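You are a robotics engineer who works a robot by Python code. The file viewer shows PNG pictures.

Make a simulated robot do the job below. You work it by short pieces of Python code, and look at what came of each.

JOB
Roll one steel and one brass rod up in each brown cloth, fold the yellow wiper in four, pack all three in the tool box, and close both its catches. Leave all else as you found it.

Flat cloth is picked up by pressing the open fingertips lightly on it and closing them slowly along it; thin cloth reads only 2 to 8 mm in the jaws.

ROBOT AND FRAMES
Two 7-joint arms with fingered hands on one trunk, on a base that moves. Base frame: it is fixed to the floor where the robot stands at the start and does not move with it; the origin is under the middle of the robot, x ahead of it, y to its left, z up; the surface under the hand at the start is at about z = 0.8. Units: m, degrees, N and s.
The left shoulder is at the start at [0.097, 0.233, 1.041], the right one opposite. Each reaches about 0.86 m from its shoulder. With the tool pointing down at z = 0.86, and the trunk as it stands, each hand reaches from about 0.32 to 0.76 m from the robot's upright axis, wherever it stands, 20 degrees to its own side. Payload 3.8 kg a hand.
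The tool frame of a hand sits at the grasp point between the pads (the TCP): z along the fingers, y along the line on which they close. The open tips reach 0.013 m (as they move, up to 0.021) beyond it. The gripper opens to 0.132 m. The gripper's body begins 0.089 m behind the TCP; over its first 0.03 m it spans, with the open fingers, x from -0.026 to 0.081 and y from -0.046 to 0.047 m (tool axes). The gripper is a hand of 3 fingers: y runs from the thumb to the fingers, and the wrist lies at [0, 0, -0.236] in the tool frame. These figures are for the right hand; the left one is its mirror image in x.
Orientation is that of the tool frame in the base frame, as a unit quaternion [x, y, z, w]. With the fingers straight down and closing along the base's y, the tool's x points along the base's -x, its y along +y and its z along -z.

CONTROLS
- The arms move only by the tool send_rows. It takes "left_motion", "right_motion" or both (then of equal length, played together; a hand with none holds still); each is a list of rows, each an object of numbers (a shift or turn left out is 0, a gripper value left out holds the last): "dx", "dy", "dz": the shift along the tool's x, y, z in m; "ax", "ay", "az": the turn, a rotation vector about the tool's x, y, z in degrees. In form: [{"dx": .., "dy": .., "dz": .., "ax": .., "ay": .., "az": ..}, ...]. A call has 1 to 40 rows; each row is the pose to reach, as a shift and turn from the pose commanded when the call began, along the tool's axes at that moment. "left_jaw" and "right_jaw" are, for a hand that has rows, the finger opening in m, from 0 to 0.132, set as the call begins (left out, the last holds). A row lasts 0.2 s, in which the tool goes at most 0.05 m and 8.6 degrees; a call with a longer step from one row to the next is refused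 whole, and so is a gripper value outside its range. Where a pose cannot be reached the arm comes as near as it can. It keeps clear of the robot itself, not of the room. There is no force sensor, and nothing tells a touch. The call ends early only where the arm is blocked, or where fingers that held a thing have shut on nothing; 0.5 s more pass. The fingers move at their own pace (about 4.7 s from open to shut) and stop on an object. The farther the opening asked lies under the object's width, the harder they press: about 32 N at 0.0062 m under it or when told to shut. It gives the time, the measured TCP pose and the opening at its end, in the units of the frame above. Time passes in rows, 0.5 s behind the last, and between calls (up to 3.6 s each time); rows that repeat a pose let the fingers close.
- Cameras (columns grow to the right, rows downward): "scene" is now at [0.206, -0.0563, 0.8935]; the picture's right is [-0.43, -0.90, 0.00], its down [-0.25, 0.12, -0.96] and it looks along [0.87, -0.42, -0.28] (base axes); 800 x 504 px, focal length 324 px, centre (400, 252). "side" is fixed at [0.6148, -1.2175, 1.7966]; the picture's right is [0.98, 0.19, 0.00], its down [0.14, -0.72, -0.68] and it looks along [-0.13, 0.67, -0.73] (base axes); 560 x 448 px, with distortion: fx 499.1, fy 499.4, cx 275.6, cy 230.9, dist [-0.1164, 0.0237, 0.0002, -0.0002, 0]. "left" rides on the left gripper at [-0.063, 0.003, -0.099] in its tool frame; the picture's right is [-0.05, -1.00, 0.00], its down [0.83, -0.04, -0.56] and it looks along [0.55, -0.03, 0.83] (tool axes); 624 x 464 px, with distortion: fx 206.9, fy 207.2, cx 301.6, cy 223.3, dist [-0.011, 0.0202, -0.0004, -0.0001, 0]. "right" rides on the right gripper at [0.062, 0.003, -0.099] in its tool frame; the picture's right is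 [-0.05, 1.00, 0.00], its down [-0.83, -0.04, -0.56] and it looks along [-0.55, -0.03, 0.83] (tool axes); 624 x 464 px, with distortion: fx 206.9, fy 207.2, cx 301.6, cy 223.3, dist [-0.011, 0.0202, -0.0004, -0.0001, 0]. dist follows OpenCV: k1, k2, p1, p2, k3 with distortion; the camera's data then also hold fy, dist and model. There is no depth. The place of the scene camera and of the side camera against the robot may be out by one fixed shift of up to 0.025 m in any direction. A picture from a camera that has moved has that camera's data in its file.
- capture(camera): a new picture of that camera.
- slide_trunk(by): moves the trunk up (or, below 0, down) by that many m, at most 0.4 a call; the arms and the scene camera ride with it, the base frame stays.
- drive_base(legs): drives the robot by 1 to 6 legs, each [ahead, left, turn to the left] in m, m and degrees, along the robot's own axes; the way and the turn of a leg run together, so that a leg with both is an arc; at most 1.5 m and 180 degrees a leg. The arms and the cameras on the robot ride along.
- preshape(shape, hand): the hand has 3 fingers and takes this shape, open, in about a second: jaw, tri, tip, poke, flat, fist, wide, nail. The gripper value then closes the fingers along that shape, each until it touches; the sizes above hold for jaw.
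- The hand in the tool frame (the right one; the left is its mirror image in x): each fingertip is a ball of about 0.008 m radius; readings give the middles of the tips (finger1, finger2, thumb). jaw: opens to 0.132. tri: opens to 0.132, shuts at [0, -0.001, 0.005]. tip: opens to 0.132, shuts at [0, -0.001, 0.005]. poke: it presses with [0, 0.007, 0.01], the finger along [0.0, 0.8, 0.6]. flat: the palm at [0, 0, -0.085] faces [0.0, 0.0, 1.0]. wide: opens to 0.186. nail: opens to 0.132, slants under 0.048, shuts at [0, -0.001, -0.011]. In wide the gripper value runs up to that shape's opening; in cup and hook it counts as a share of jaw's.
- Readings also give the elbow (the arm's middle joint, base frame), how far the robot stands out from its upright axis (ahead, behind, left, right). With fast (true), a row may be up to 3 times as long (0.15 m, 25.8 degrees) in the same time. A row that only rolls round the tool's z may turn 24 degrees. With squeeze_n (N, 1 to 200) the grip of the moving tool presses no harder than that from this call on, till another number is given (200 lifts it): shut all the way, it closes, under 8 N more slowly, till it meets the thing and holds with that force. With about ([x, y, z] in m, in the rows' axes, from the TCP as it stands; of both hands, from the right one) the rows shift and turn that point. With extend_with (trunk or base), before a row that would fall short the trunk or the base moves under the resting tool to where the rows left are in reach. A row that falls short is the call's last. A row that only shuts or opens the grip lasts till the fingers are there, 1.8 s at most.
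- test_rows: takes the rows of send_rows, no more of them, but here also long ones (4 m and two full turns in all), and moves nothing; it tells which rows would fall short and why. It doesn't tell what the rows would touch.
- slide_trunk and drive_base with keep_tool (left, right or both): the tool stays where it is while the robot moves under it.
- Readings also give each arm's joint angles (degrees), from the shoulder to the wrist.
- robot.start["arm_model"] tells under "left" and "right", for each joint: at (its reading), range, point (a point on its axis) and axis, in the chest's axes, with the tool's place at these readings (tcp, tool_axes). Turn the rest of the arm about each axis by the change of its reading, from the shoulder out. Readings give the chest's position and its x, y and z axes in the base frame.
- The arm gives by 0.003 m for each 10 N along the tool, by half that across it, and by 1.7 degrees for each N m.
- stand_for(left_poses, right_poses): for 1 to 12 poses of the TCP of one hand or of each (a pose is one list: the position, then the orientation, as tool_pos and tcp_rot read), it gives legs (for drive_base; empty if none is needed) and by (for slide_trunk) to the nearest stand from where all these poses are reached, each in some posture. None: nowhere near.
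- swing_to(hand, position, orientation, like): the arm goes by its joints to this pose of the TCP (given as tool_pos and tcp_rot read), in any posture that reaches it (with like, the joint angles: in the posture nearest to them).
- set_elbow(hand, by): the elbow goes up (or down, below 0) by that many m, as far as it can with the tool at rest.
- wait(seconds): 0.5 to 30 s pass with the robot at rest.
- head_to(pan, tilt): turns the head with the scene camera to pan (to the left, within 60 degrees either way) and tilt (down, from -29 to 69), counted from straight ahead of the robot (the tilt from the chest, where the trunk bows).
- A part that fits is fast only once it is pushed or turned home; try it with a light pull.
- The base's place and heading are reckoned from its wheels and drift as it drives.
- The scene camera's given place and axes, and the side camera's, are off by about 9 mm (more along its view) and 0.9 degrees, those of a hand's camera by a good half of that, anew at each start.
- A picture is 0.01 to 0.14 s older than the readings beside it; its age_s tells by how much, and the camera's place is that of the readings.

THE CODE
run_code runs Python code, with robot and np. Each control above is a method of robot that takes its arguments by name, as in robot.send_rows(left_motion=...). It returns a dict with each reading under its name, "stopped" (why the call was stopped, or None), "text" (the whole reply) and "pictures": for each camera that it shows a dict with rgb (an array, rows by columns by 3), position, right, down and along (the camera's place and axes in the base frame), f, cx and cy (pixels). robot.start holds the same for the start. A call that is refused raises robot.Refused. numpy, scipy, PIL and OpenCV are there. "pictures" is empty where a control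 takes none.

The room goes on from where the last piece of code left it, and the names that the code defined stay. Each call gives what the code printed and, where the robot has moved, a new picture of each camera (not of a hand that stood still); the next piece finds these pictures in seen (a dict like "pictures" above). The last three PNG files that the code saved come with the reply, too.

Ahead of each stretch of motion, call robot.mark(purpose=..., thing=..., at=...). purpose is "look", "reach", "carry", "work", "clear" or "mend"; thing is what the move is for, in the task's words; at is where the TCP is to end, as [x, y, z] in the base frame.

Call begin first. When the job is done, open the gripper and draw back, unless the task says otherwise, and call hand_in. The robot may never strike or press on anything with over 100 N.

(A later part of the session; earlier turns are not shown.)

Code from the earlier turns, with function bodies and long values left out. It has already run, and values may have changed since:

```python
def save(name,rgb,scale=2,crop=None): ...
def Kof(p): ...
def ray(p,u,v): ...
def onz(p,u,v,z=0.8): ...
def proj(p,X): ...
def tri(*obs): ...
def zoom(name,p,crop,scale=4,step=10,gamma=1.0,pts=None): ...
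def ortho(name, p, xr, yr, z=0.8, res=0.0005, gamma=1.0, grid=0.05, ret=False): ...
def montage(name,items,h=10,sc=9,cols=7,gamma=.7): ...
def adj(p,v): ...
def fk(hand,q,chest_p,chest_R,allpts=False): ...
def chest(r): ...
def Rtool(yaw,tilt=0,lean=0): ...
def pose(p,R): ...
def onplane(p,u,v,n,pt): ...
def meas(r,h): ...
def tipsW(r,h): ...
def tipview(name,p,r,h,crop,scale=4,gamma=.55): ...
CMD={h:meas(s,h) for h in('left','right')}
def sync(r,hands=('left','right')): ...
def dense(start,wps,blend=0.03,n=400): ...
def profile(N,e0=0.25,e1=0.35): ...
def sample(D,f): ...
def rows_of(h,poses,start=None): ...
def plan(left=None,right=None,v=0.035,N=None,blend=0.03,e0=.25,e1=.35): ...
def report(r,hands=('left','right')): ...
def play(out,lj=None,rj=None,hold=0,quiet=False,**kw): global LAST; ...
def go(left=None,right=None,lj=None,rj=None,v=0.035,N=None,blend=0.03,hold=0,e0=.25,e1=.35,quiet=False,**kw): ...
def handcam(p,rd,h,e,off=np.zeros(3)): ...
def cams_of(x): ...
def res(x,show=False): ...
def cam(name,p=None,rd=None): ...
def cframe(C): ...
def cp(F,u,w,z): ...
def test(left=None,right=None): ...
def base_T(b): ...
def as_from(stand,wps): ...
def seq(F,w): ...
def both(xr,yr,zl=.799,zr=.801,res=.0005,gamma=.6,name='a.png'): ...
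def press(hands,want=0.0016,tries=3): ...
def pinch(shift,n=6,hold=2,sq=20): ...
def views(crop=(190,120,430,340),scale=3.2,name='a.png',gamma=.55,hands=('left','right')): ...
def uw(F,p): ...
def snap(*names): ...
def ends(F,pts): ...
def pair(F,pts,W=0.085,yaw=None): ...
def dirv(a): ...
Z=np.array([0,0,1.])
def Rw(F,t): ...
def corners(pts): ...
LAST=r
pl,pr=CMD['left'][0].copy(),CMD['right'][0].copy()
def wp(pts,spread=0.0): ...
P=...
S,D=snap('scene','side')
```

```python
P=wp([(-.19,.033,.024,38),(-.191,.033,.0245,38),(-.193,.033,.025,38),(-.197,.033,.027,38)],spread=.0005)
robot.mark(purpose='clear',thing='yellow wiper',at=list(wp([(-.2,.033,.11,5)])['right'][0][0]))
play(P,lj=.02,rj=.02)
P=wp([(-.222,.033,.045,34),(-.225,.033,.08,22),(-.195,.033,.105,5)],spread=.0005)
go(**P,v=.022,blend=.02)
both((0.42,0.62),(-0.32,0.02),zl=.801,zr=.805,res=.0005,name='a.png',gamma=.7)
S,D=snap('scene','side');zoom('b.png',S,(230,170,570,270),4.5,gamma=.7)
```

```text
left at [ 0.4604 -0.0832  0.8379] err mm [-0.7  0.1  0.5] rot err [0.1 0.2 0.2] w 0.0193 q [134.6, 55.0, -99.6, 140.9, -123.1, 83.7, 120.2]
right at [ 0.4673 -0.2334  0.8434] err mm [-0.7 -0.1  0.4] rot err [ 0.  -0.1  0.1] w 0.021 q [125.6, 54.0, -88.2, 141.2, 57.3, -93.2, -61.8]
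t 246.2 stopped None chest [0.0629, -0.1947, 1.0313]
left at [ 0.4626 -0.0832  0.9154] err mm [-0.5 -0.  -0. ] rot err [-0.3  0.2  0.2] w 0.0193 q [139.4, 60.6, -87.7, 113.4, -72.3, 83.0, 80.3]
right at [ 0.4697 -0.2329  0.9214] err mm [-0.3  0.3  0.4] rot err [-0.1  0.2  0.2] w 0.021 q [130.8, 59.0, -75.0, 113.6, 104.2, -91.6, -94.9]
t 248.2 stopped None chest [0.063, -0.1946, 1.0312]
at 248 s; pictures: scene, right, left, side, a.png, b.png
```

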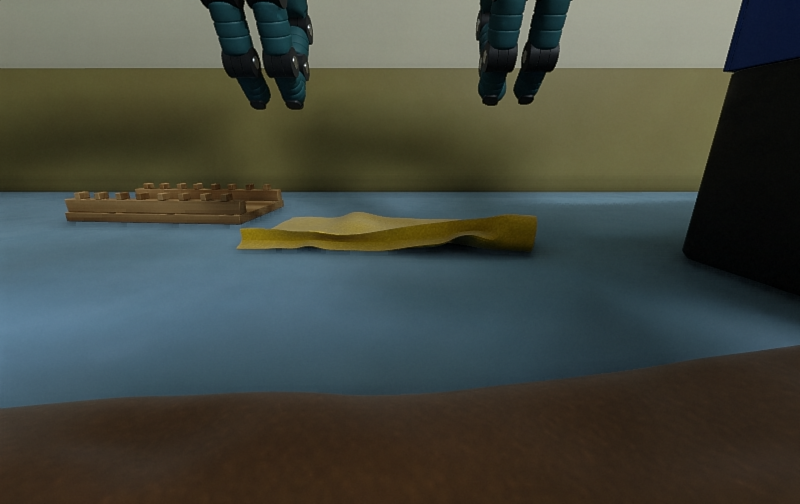

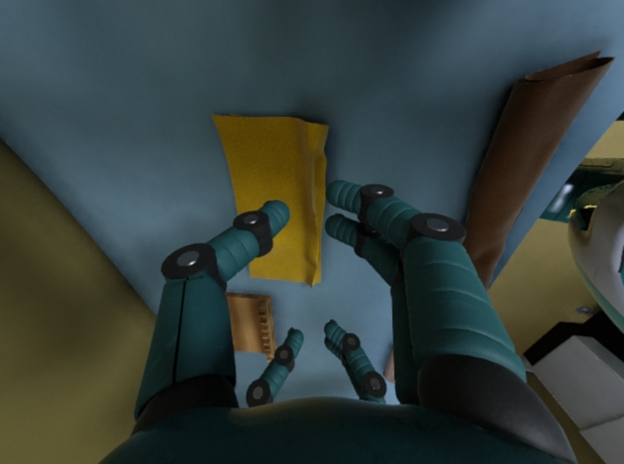

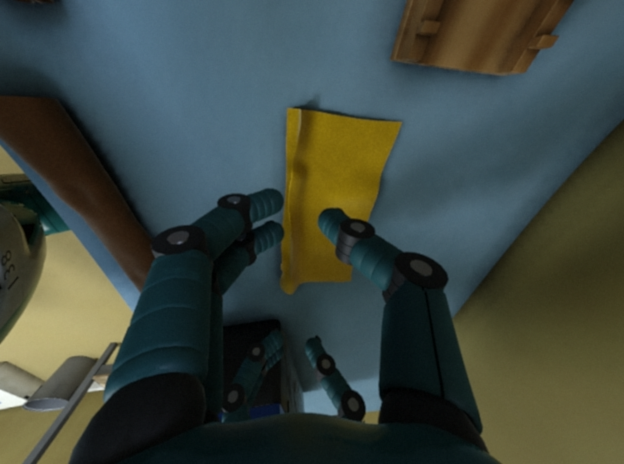

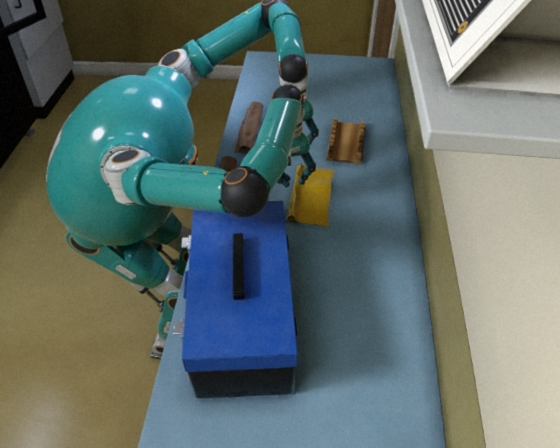

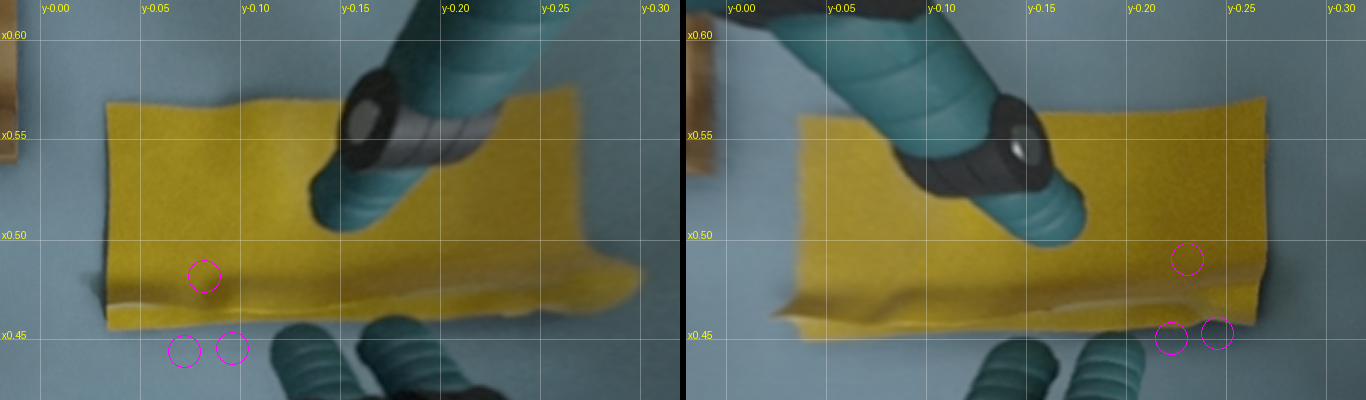

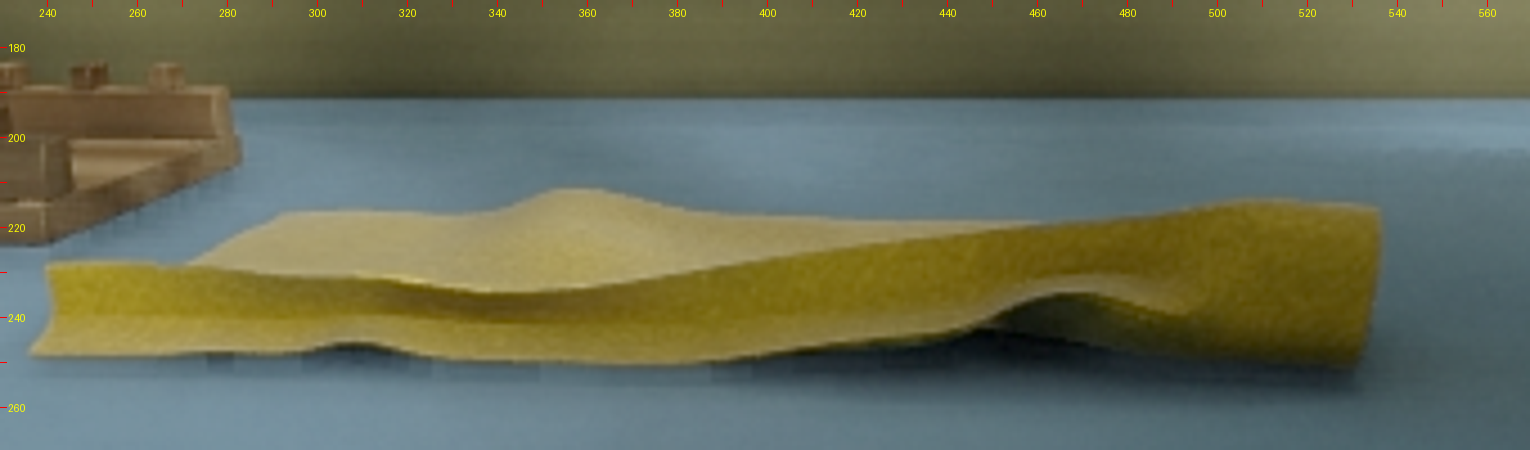

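```python
L,Rr,D=snap('left','right','side')
zoom('a.png',L,(270,90,420,200),9,gamma=.6)
zoom('b.png',Rr,(200,100,345,200),9,gamma=.6)
zoom('c.png',D,(275,160,345,235),12,gamma=.6)
```

```text
at 248 s; pictures: a.png, b.png, c.png
```

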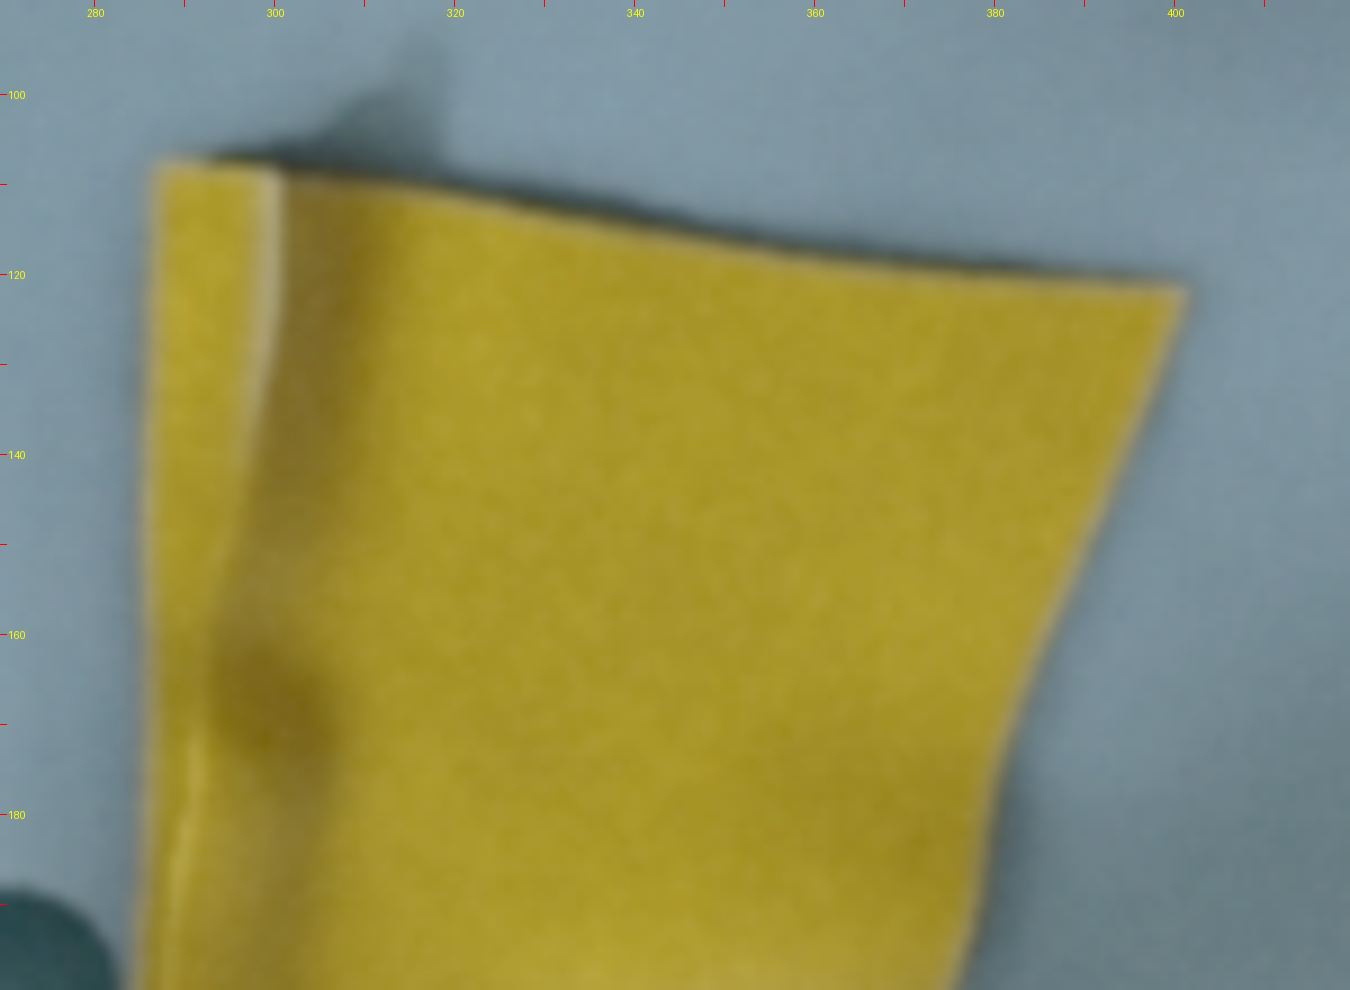

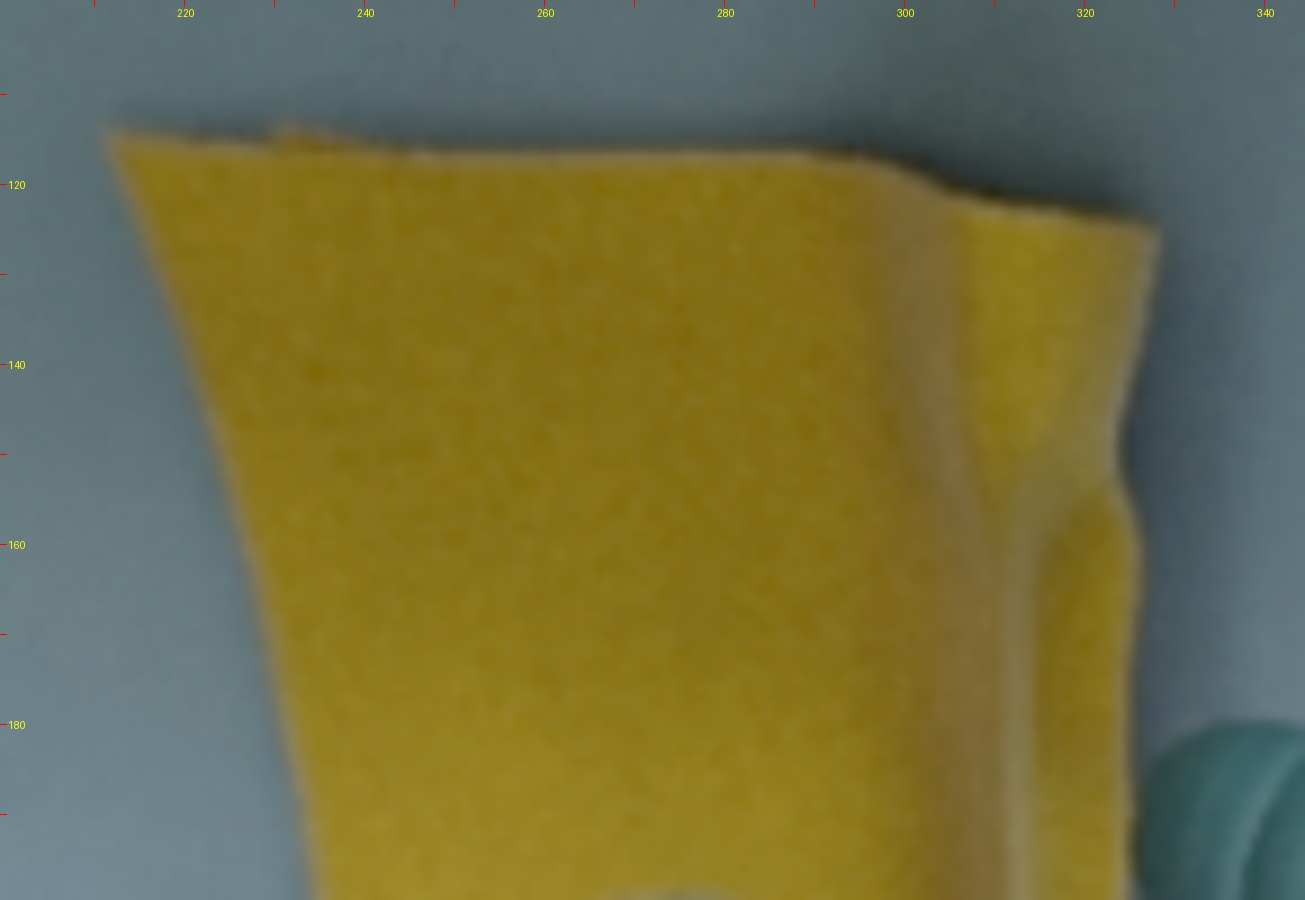

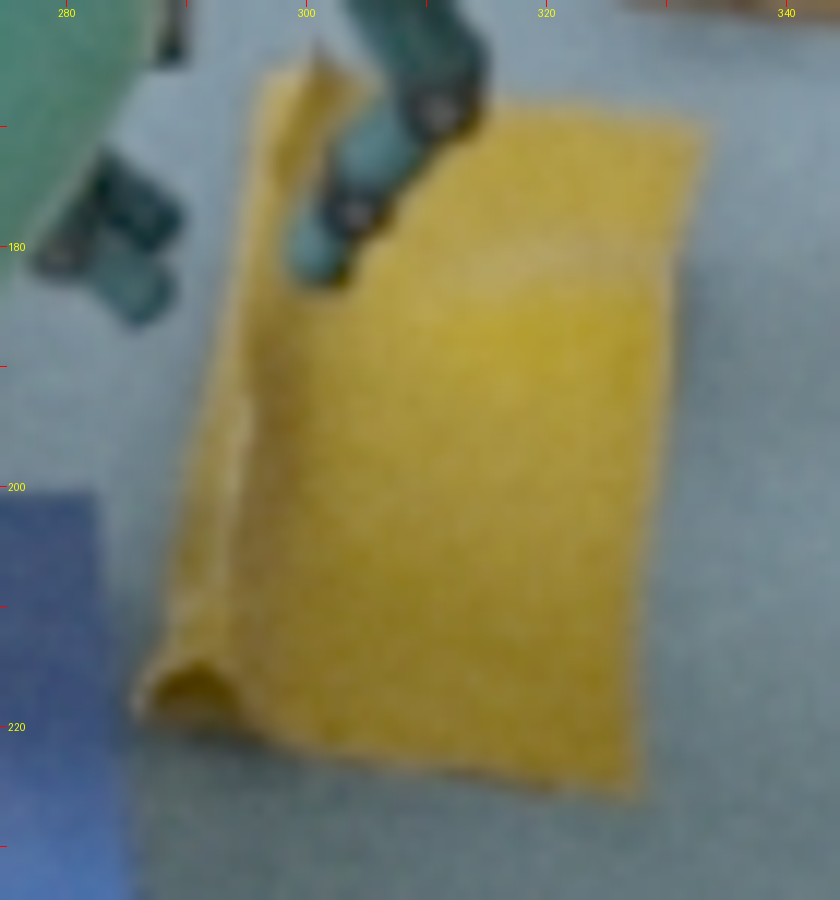

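```python
RW=Rtool(183.0)
robot.mark(purpose='work',thing='yellow wiper',at=[.452,-.238,.82])
go(left=[((.505,-.072,.86),RW),((.515,-.068,.826),RW),((.505,-.068,.8175),RW)],right=[((.512,-.236,.865),RW),((.522,-.238,.832),RW),((.512,-.238,.8235),RW)],lj=0,rj=0,v=.022,blend=.012,squeeze_n=8)
go(left=[((.470,-.070,.8165),RW)],right=[((.468,-.240,.8225),RW)],v=.009)
both((0.40,0.62),(-0.32,0.02),zl=.801,zr=.805,res=.0005,name='a.png',gamma=.7)
S,D=snap('scene','side');zoom('b.png',S,(200,170,600,290),3.8,gamma=.7)
```

```text
left at [ 0.5041 -0.0676  0.8177] err mm [-0.9  0.4  0.2] rot err [-0.1 -0.1  0.2] w 0.0 q [128.8, 56.6, -93.2, 104.0, -77.8, 76.5, 70.9]
right at [ 0.5117 -0.2385  0.8236] err mm [-0.3 -0.5  0.1] rot err [-0.2 -0.1  0.1] w 0.0 q [120.8, 55.8, -80.9, 105.1, 97.3, -85.0, -102.4]
t 250.3 stopped None chest [0.063, -0.1946, 1.0309]
left at [ 0.4692 -0.0698  0.8167] err mm [-0.8  0.2  0.2] rot err [-0.2 -0.2  0.2] w 0.0 q [129.2, 58.9, -93.0, 112.2, -79.0, 75.7, 76.9]
right at [ 0.4683 -0.2402  0.8228] err mm [ 0.3 -0.2  0.3] rot err [-0.2 -0.1  0.1] w 0.0 q [120.5, 57.5, -80.0, 114.7, 96.9, -84.7, -94.6]
t 252.3 stopped None chest [0.0631, -0.1946, 1.0308]
at 255 s; pictures: scene, right, left, side, a.png, b.png
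```

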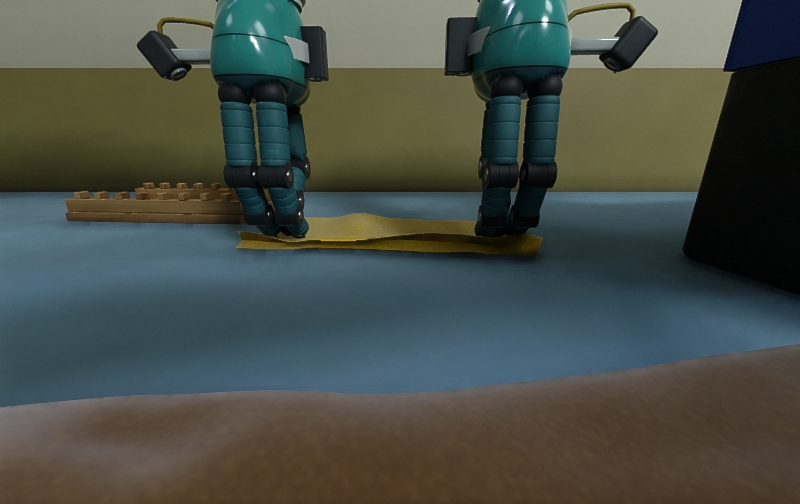

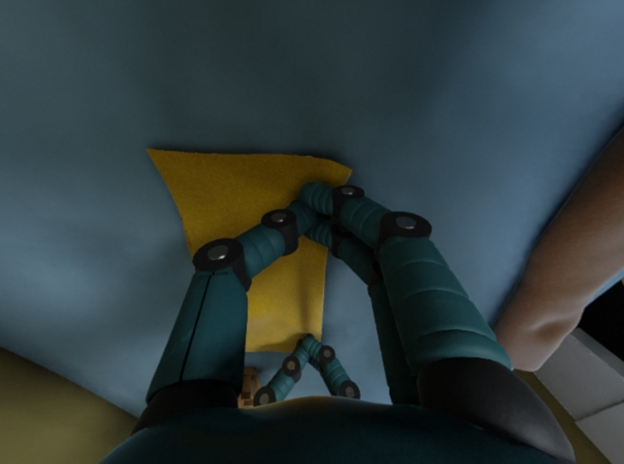

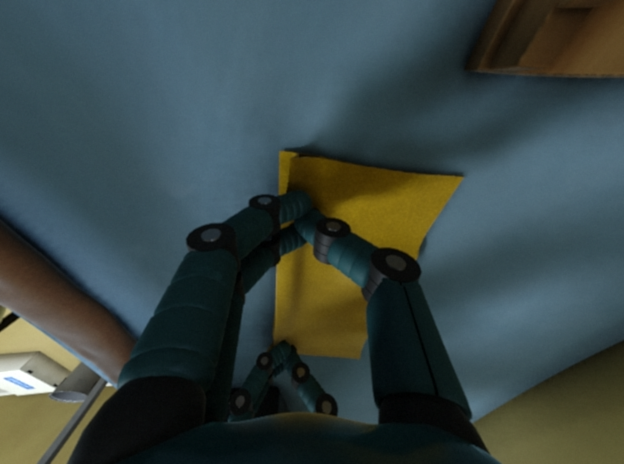

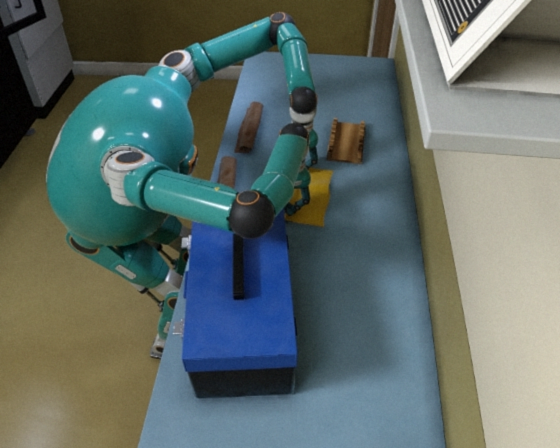

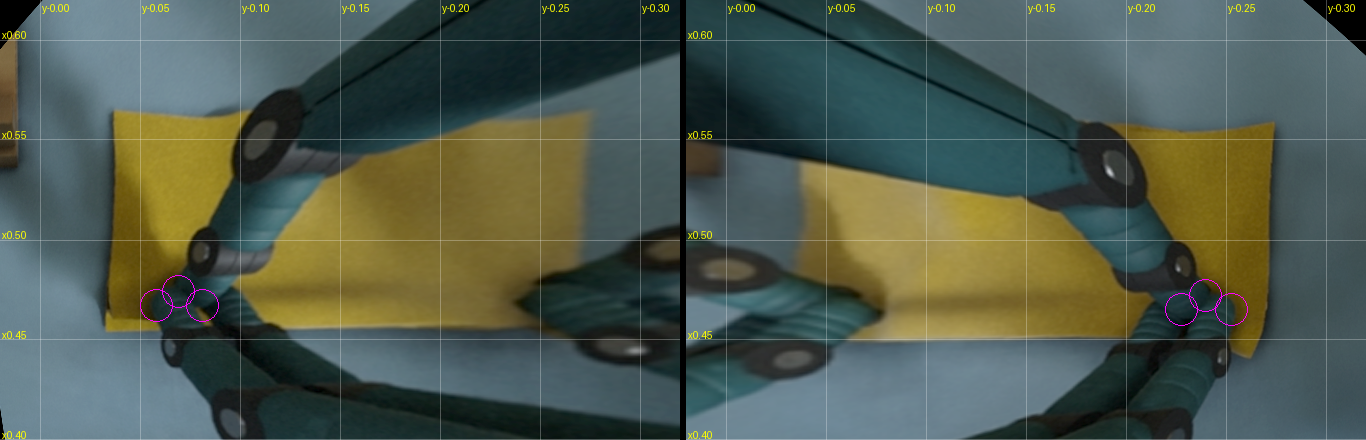

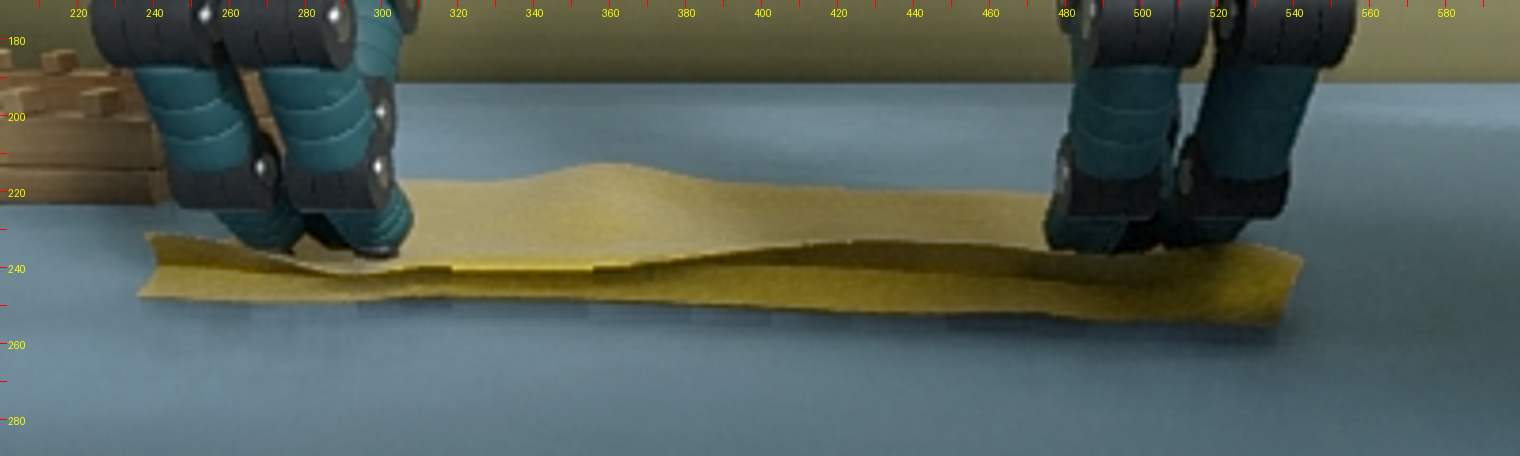

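```python
def short(t): 
    return ' | '.join(l for l in t.split('\n') if 'fingertips' not in l)[:420]
base_=[((.48,-.2,.87),Rtool(150)),((.495,-.152,.85),Rtool(91)),((.495,-.152,.816),Rtool(91)),((.50,-.152,.94),Rtool(91))]
for yaw,sg in((184,1),(4,-1)):
  for tl,xe in((50,.50),(60,.52),(60,.56),(70,.56),(70,.6)):
    w=base_+[((.58,-.15,.945),Rtool((91+yaw)/2)),((xe+.12,-.15,.935),Rtool(yaw,sg*25)),((xe+.06,-.15,.88),Rtool(yaw,sg*(tl-12))),((xe,-.15,.85),Rtool(yaw,sg*tl))]
    print(yaw,tl,xe,short(test(right=w)))
# sideways
for tl in (50,65):
    w=base_+[((.45,-.0,.94),Rtool(91,-25)),((.45,-.06,.88),Rtool(91,-(tl-12))),((.45,-.12,.85),Rtool(91,-tl))]
    print('side',tl,short(test(right=w)))
```

```text
184 50 0.5 every row is in reach
184 60 0.52 every row is in reach
184 60 0.56 every row is in reach
184 70 0.56 every row is in reach
184 70 0.6 every row is in reach
4 50 0.5 right hand would fall short: row 7, 8 (row 7: the arm would meet the other arm; short by 0.024 m and 4.0 degrees; another posture of the arm reaches the last pose; with extend_with the robot looks for a place from which the rows are in reach)
4 60 0.52 every row is in reach
4 60 0.56 every row is in reach
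4 70 0.56 every row is in reach
4 70 0.6 every row is in reach
side 50 right hand would fall short: row 5, 6 (row 5: the arm would meet the other arm; short by 0.155 m and 26.0 degrees; another posture of the arm reaches the last pose; with extend_with the robot looks for a place from which the rows are in reach)
side 65 right hand would fall short: row 5, 6 (row 5: the arm would meet the other arm; short by 0.155 m and 26.0 degrees; another posture of the arm reaches the last pose; with extend_with the robot looks for a place from which the rows are in reach)
at 260 s; pictures: scene, side
```

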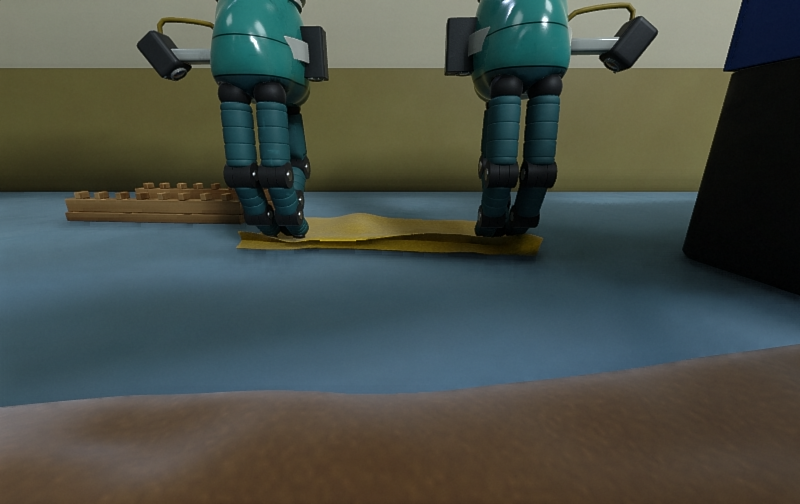

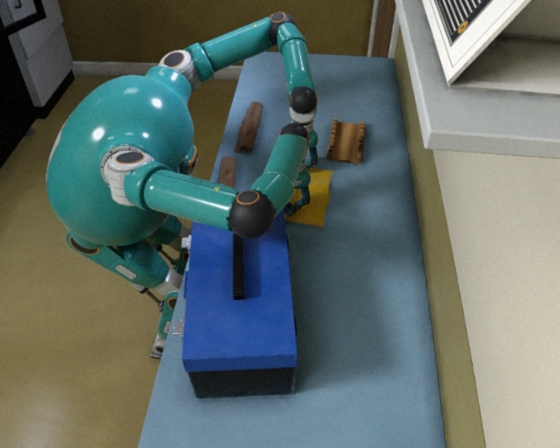

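```python
robot.mark(purpose='work',thing='yellow wiper',at=[.461,-.24,.817])
go(left=[((.464,-.070,.8115),RW)],right=[((.461,-.240,.8168),RW)],v=.004)
robot.mark(purpose='reach',thing='yellow wiper',at=[.497,-.152,.87])
go(left=[((.464,-.070,.835),RW),((.46,-.02,.885),RW),((.44,.10,.91),RW)],right=[((.461,-.240,.84),RW),((.475,-.21,.872),Rtool(150)),((.497,-.152,.872),Rtool(90))],lj=.03,rj=.04,v=.03,blend=.02)
Rr,L,S=snap('right','left','scene')
ortho('a.png',Rr,(.41,.61),(-.31,0.0),z=.805,res=.0003,gamma=.7,grid=.025)
zoom('b.png',S,(200,170,600,290),3.8,gamma=.7)
print(tipsW(LAST,'right'))
```

```text
left at [ 0.4634 -0.0695  0.8124] err mm [-0.6  0.5  0.9] rot err [-0.2 -0.2  0.3] w 0.0 q [128.8, 59.1, -93.2, 113.6, -79.7, 75.2, 78.1]
right at [ 0.4611 -0.2397  0.817 ] err mm [0.1 0.3 0.2] rot err [-0.2 -0.1  0.1] w 0.0 q [119.9, 57.4, -80.2, 116.1, 96.1, -84.2, -93.2]
t 262.5 stopped None chest [0.063, -0.1946, 1.0309]
left at [0.4389 0.1006 0.9101] err mm [-1.1  0.6  0.1] rot err [0.  0.  0.3] w 0.0294 q [132.9, 89.8, -88.2, 118.2, -70.8, 88.7, 54.4]
right at [ 0.4971 -0.1513  0.8719] err mm [ 0.1  0.7 -0.1] rot err [-0.  -0.2  0.1] w 0.0379 q [131.7, 43.1, -84.3, 95.5, 104.8, -85.1, -5.2]
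t 266.5 stopped None chest [0.0629, -0.1947, 1.0321]
[[ 0.4853 -0.1224  0.8661]
 [ 0.5091 -0.1237  0.8663]
 [ 0.4974 -0.1798  0.8677]]
at 266 s; pictures: scene, right, left, side, a.png, b.png
```

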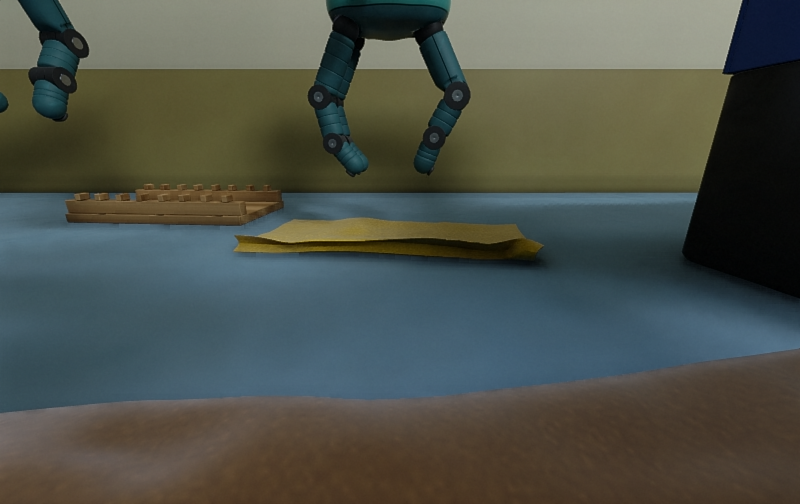

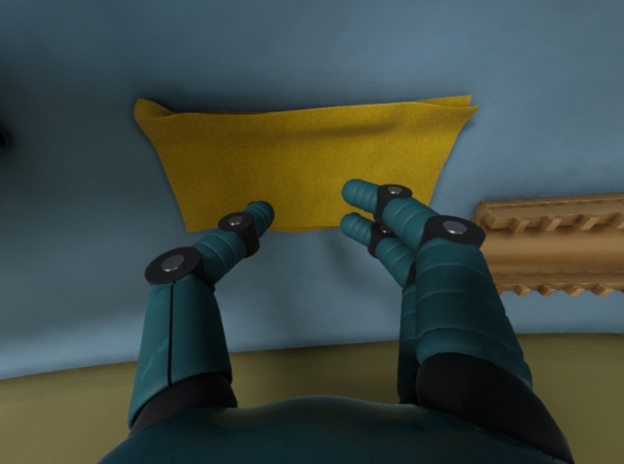

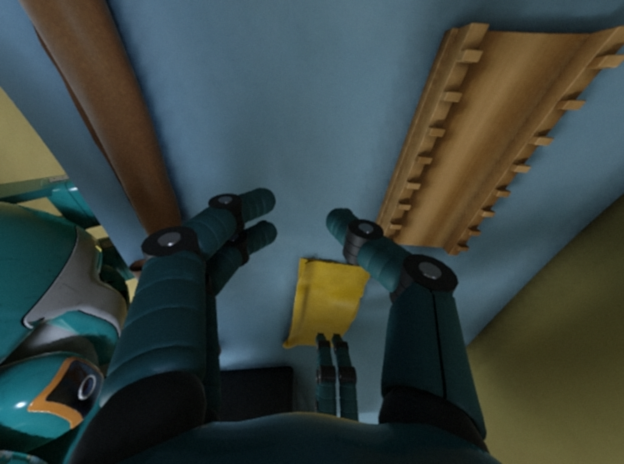

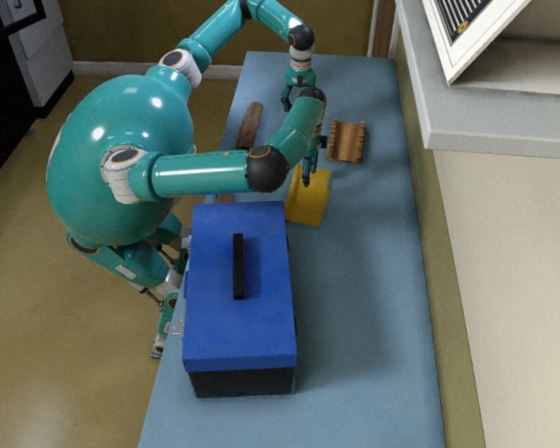

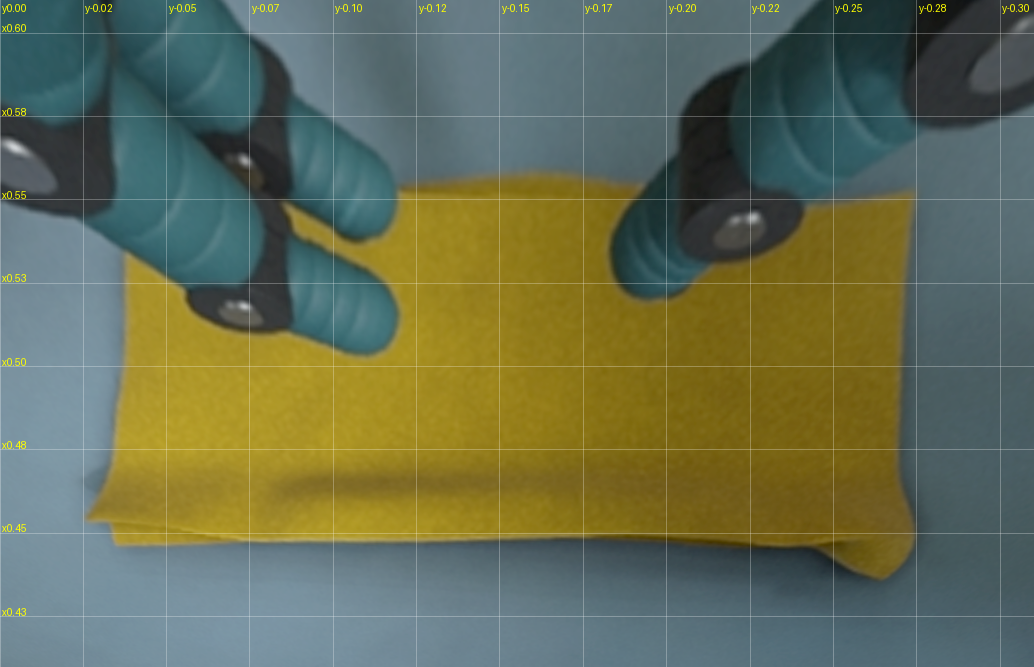

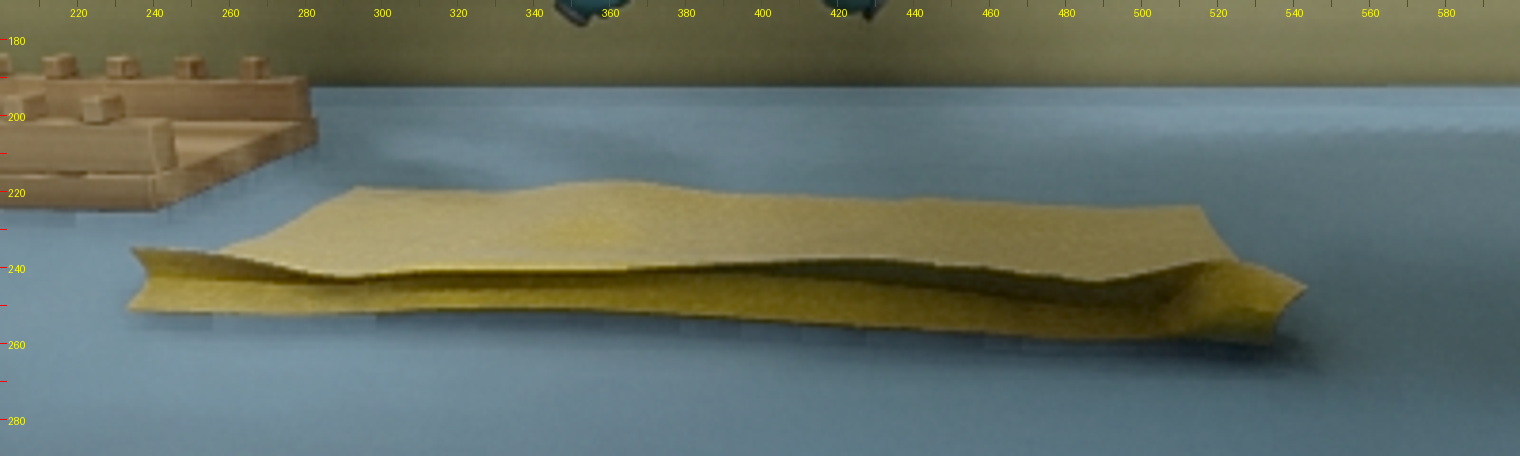

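```python
R2=Rtool(89.0,-1.4)
robot.mark(purpose='work',thing='yellow wiper',at=[.487,-.1535,.816])
go(right=[((.488,-.1538,.83),R2),((.487,-.1538,.8155),R2)],v=.014)
press(['right'],want=.0016)
print(tipsW(LAST,'right'))
Rr,L,S=snap('right','left','scene')
ortho('a.png',Rr,(.41,.61),(-.31,0.0),z=.805,res=.0003,gamma=.7,grid=.025)
```

```text
right at [ 0.487  -0.1536  0.8168] err mm [0.  0.2 1.3] rot err [-0.   0.   0.3] w 0.0385 q [127.4, 43.4, -87.4, 100.0, 100.1, -78.7, -1.5]
t 268.1 stopped None chest [0.0627, -0.1946, 1.0305]
[[ 0.4755 -0.1244  0.8117]
 [ 0.4993 -0.126   0.8119]
 [ 0.4869 -0.182   0.8119]]
at 268 s; pictures: scene, right, side, a.png
```

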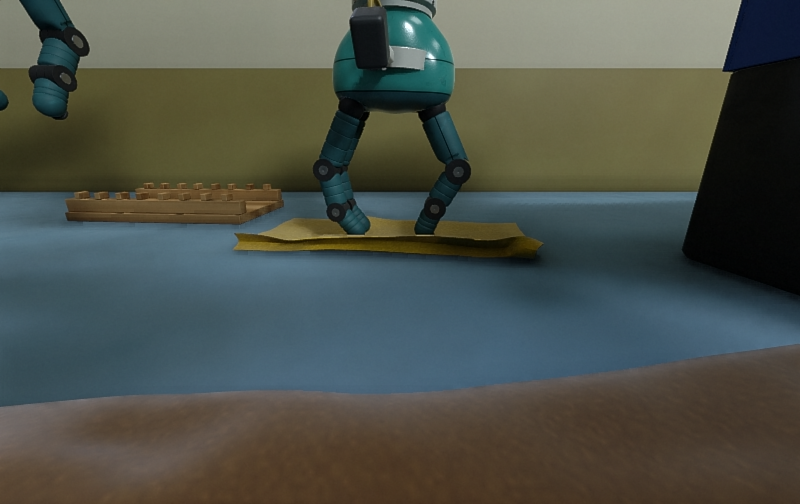

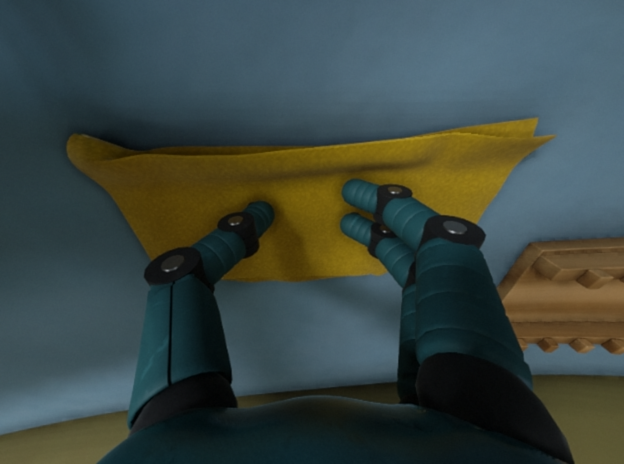

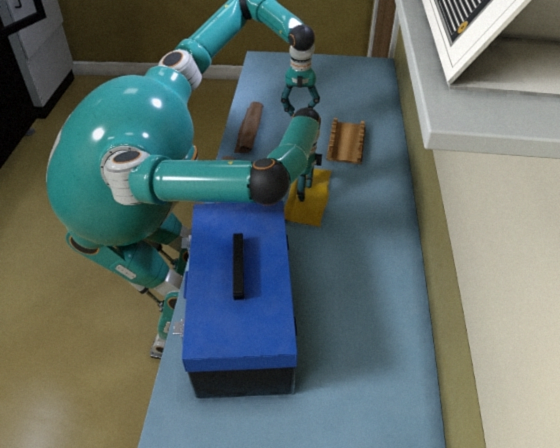

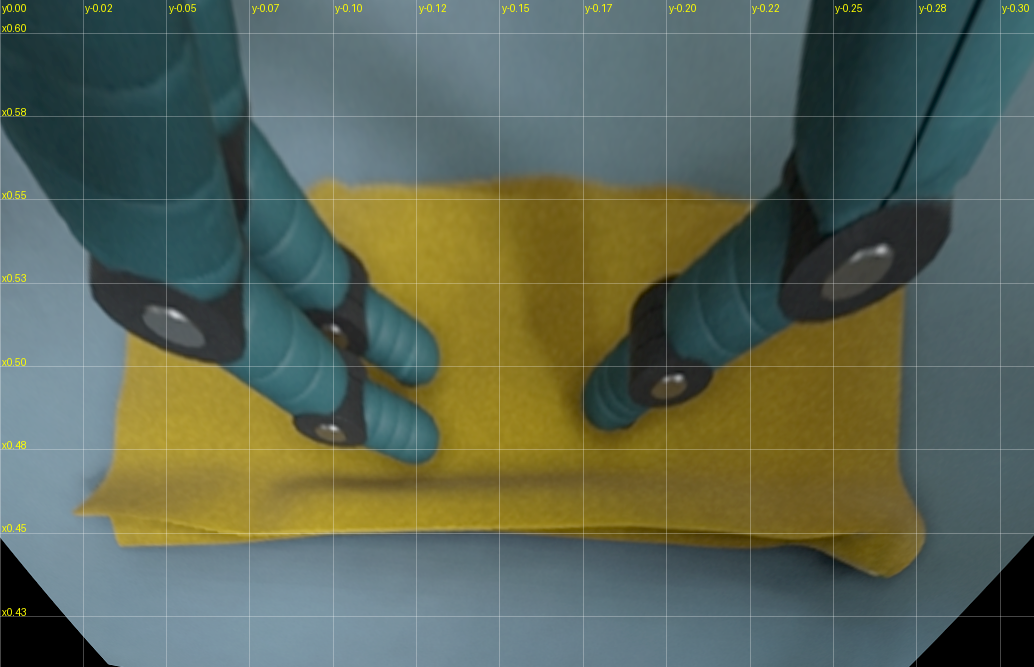

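```python
pinch({'right':(0,0,0)},n=8,hold=2,sq=20)
Rr,L,S=snap('right','left','scene')
zoom('a.png',Rr,(100,90,520,330),3.5,gamma=.6)
zoom('b.png',S,(240,170,560,290),4.5,gamma=.7)
```

```text
right at [ 0.4871 -0.1534  0.817 ] err mm [0.1 0.4 1.5] rot err [0.1 0.  0.3] w 0.0 q [127.4, 43.5, -87.3, 100.1, 100.1, -78.6, -1.4]
t 272.0 stopped None chest [0.0627, -0.1946, 1.0306]
at 272 s; pictures: scene, right, side, a.png, b.png
```

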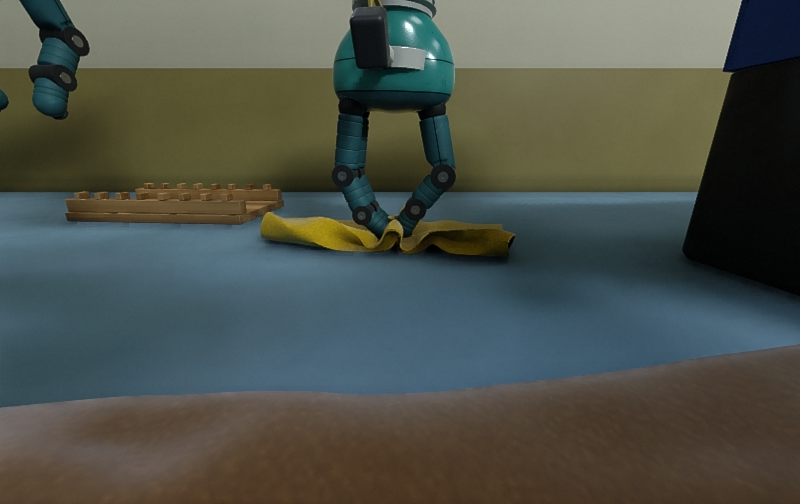

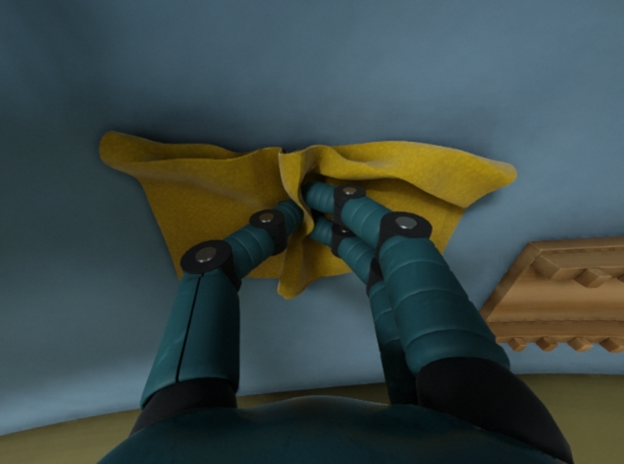

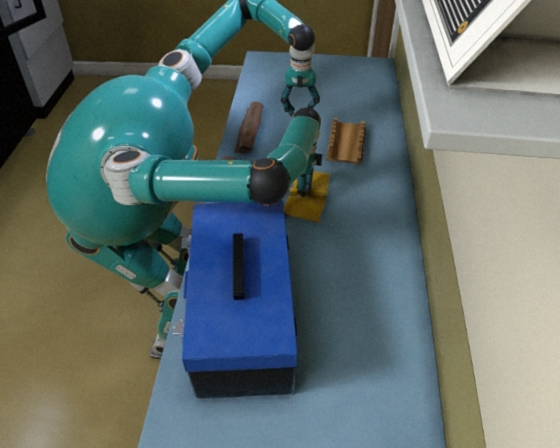

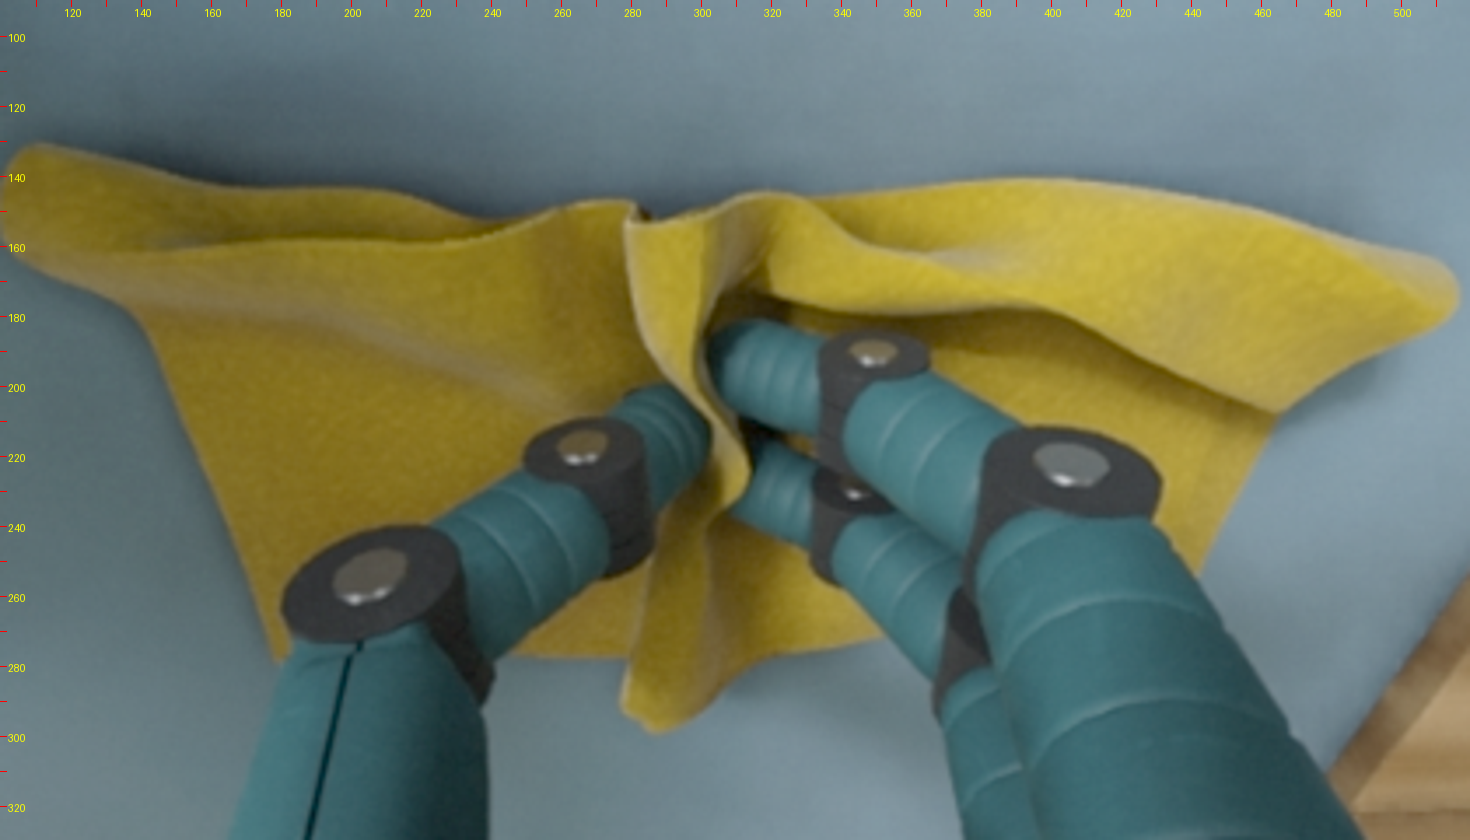

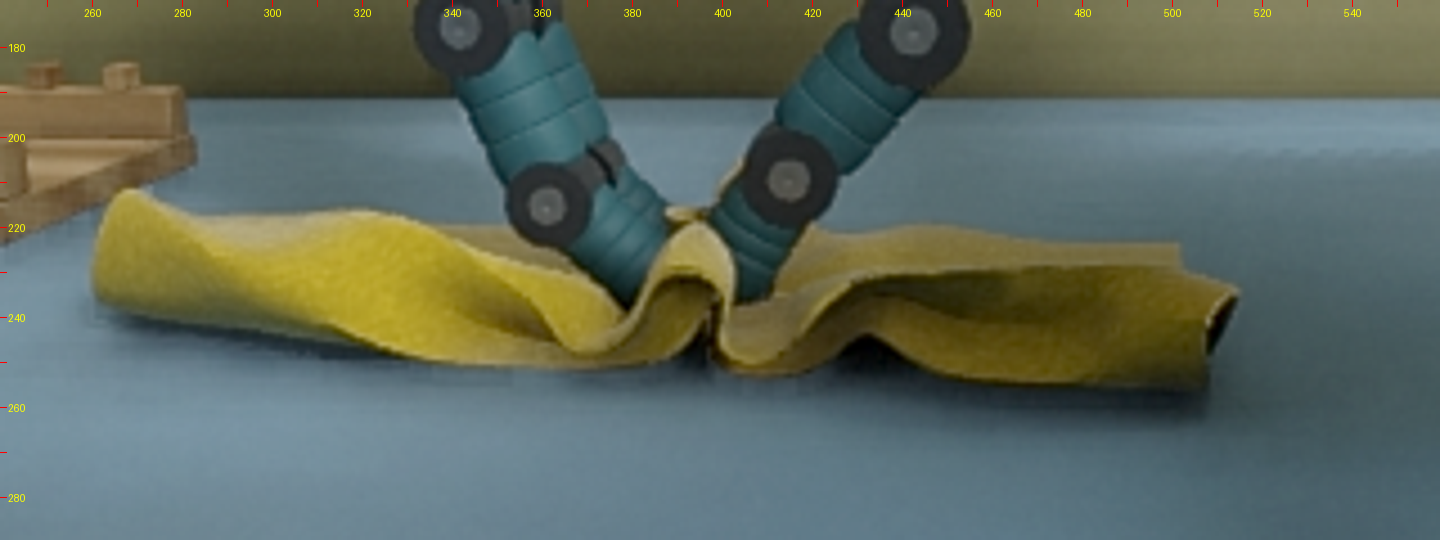

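```python
robot.mark(purpose='work',thing='yellow wiper',at=[.50,-.154,.94])
go(right=[((.487,-.1538,.85),R2),((.49,-.1538,.90),Rtool(89)),((.50,-.1538,.94),Rtool(89))],v=.014)
Rr,L,S,D=snap('right','left','scene','side')
zoom('a.png',Rr,(180,70,430,300),4,gamma=.6)
zoom('b.png',S,(300,50,500,250),5,gamma=.7)
zoom('c.png',L,(240,230,400,400),6,gamma=.7)
```

```text
right at [ 0.4994 -0.1533  0.9405] err mm [-0.6  0.5  0.5] rot err [ 0.2  0.3 -0.1] w 0.0 q [137.1, 44.1, -80.8, 91.0, 110.6, -91.8, -6.9]
t 274.9 stopped None chest [0.0628, -0.1947, 1.0318]
at 277 s; pictures: scene, right, side, a.png, b.png, c.png
```

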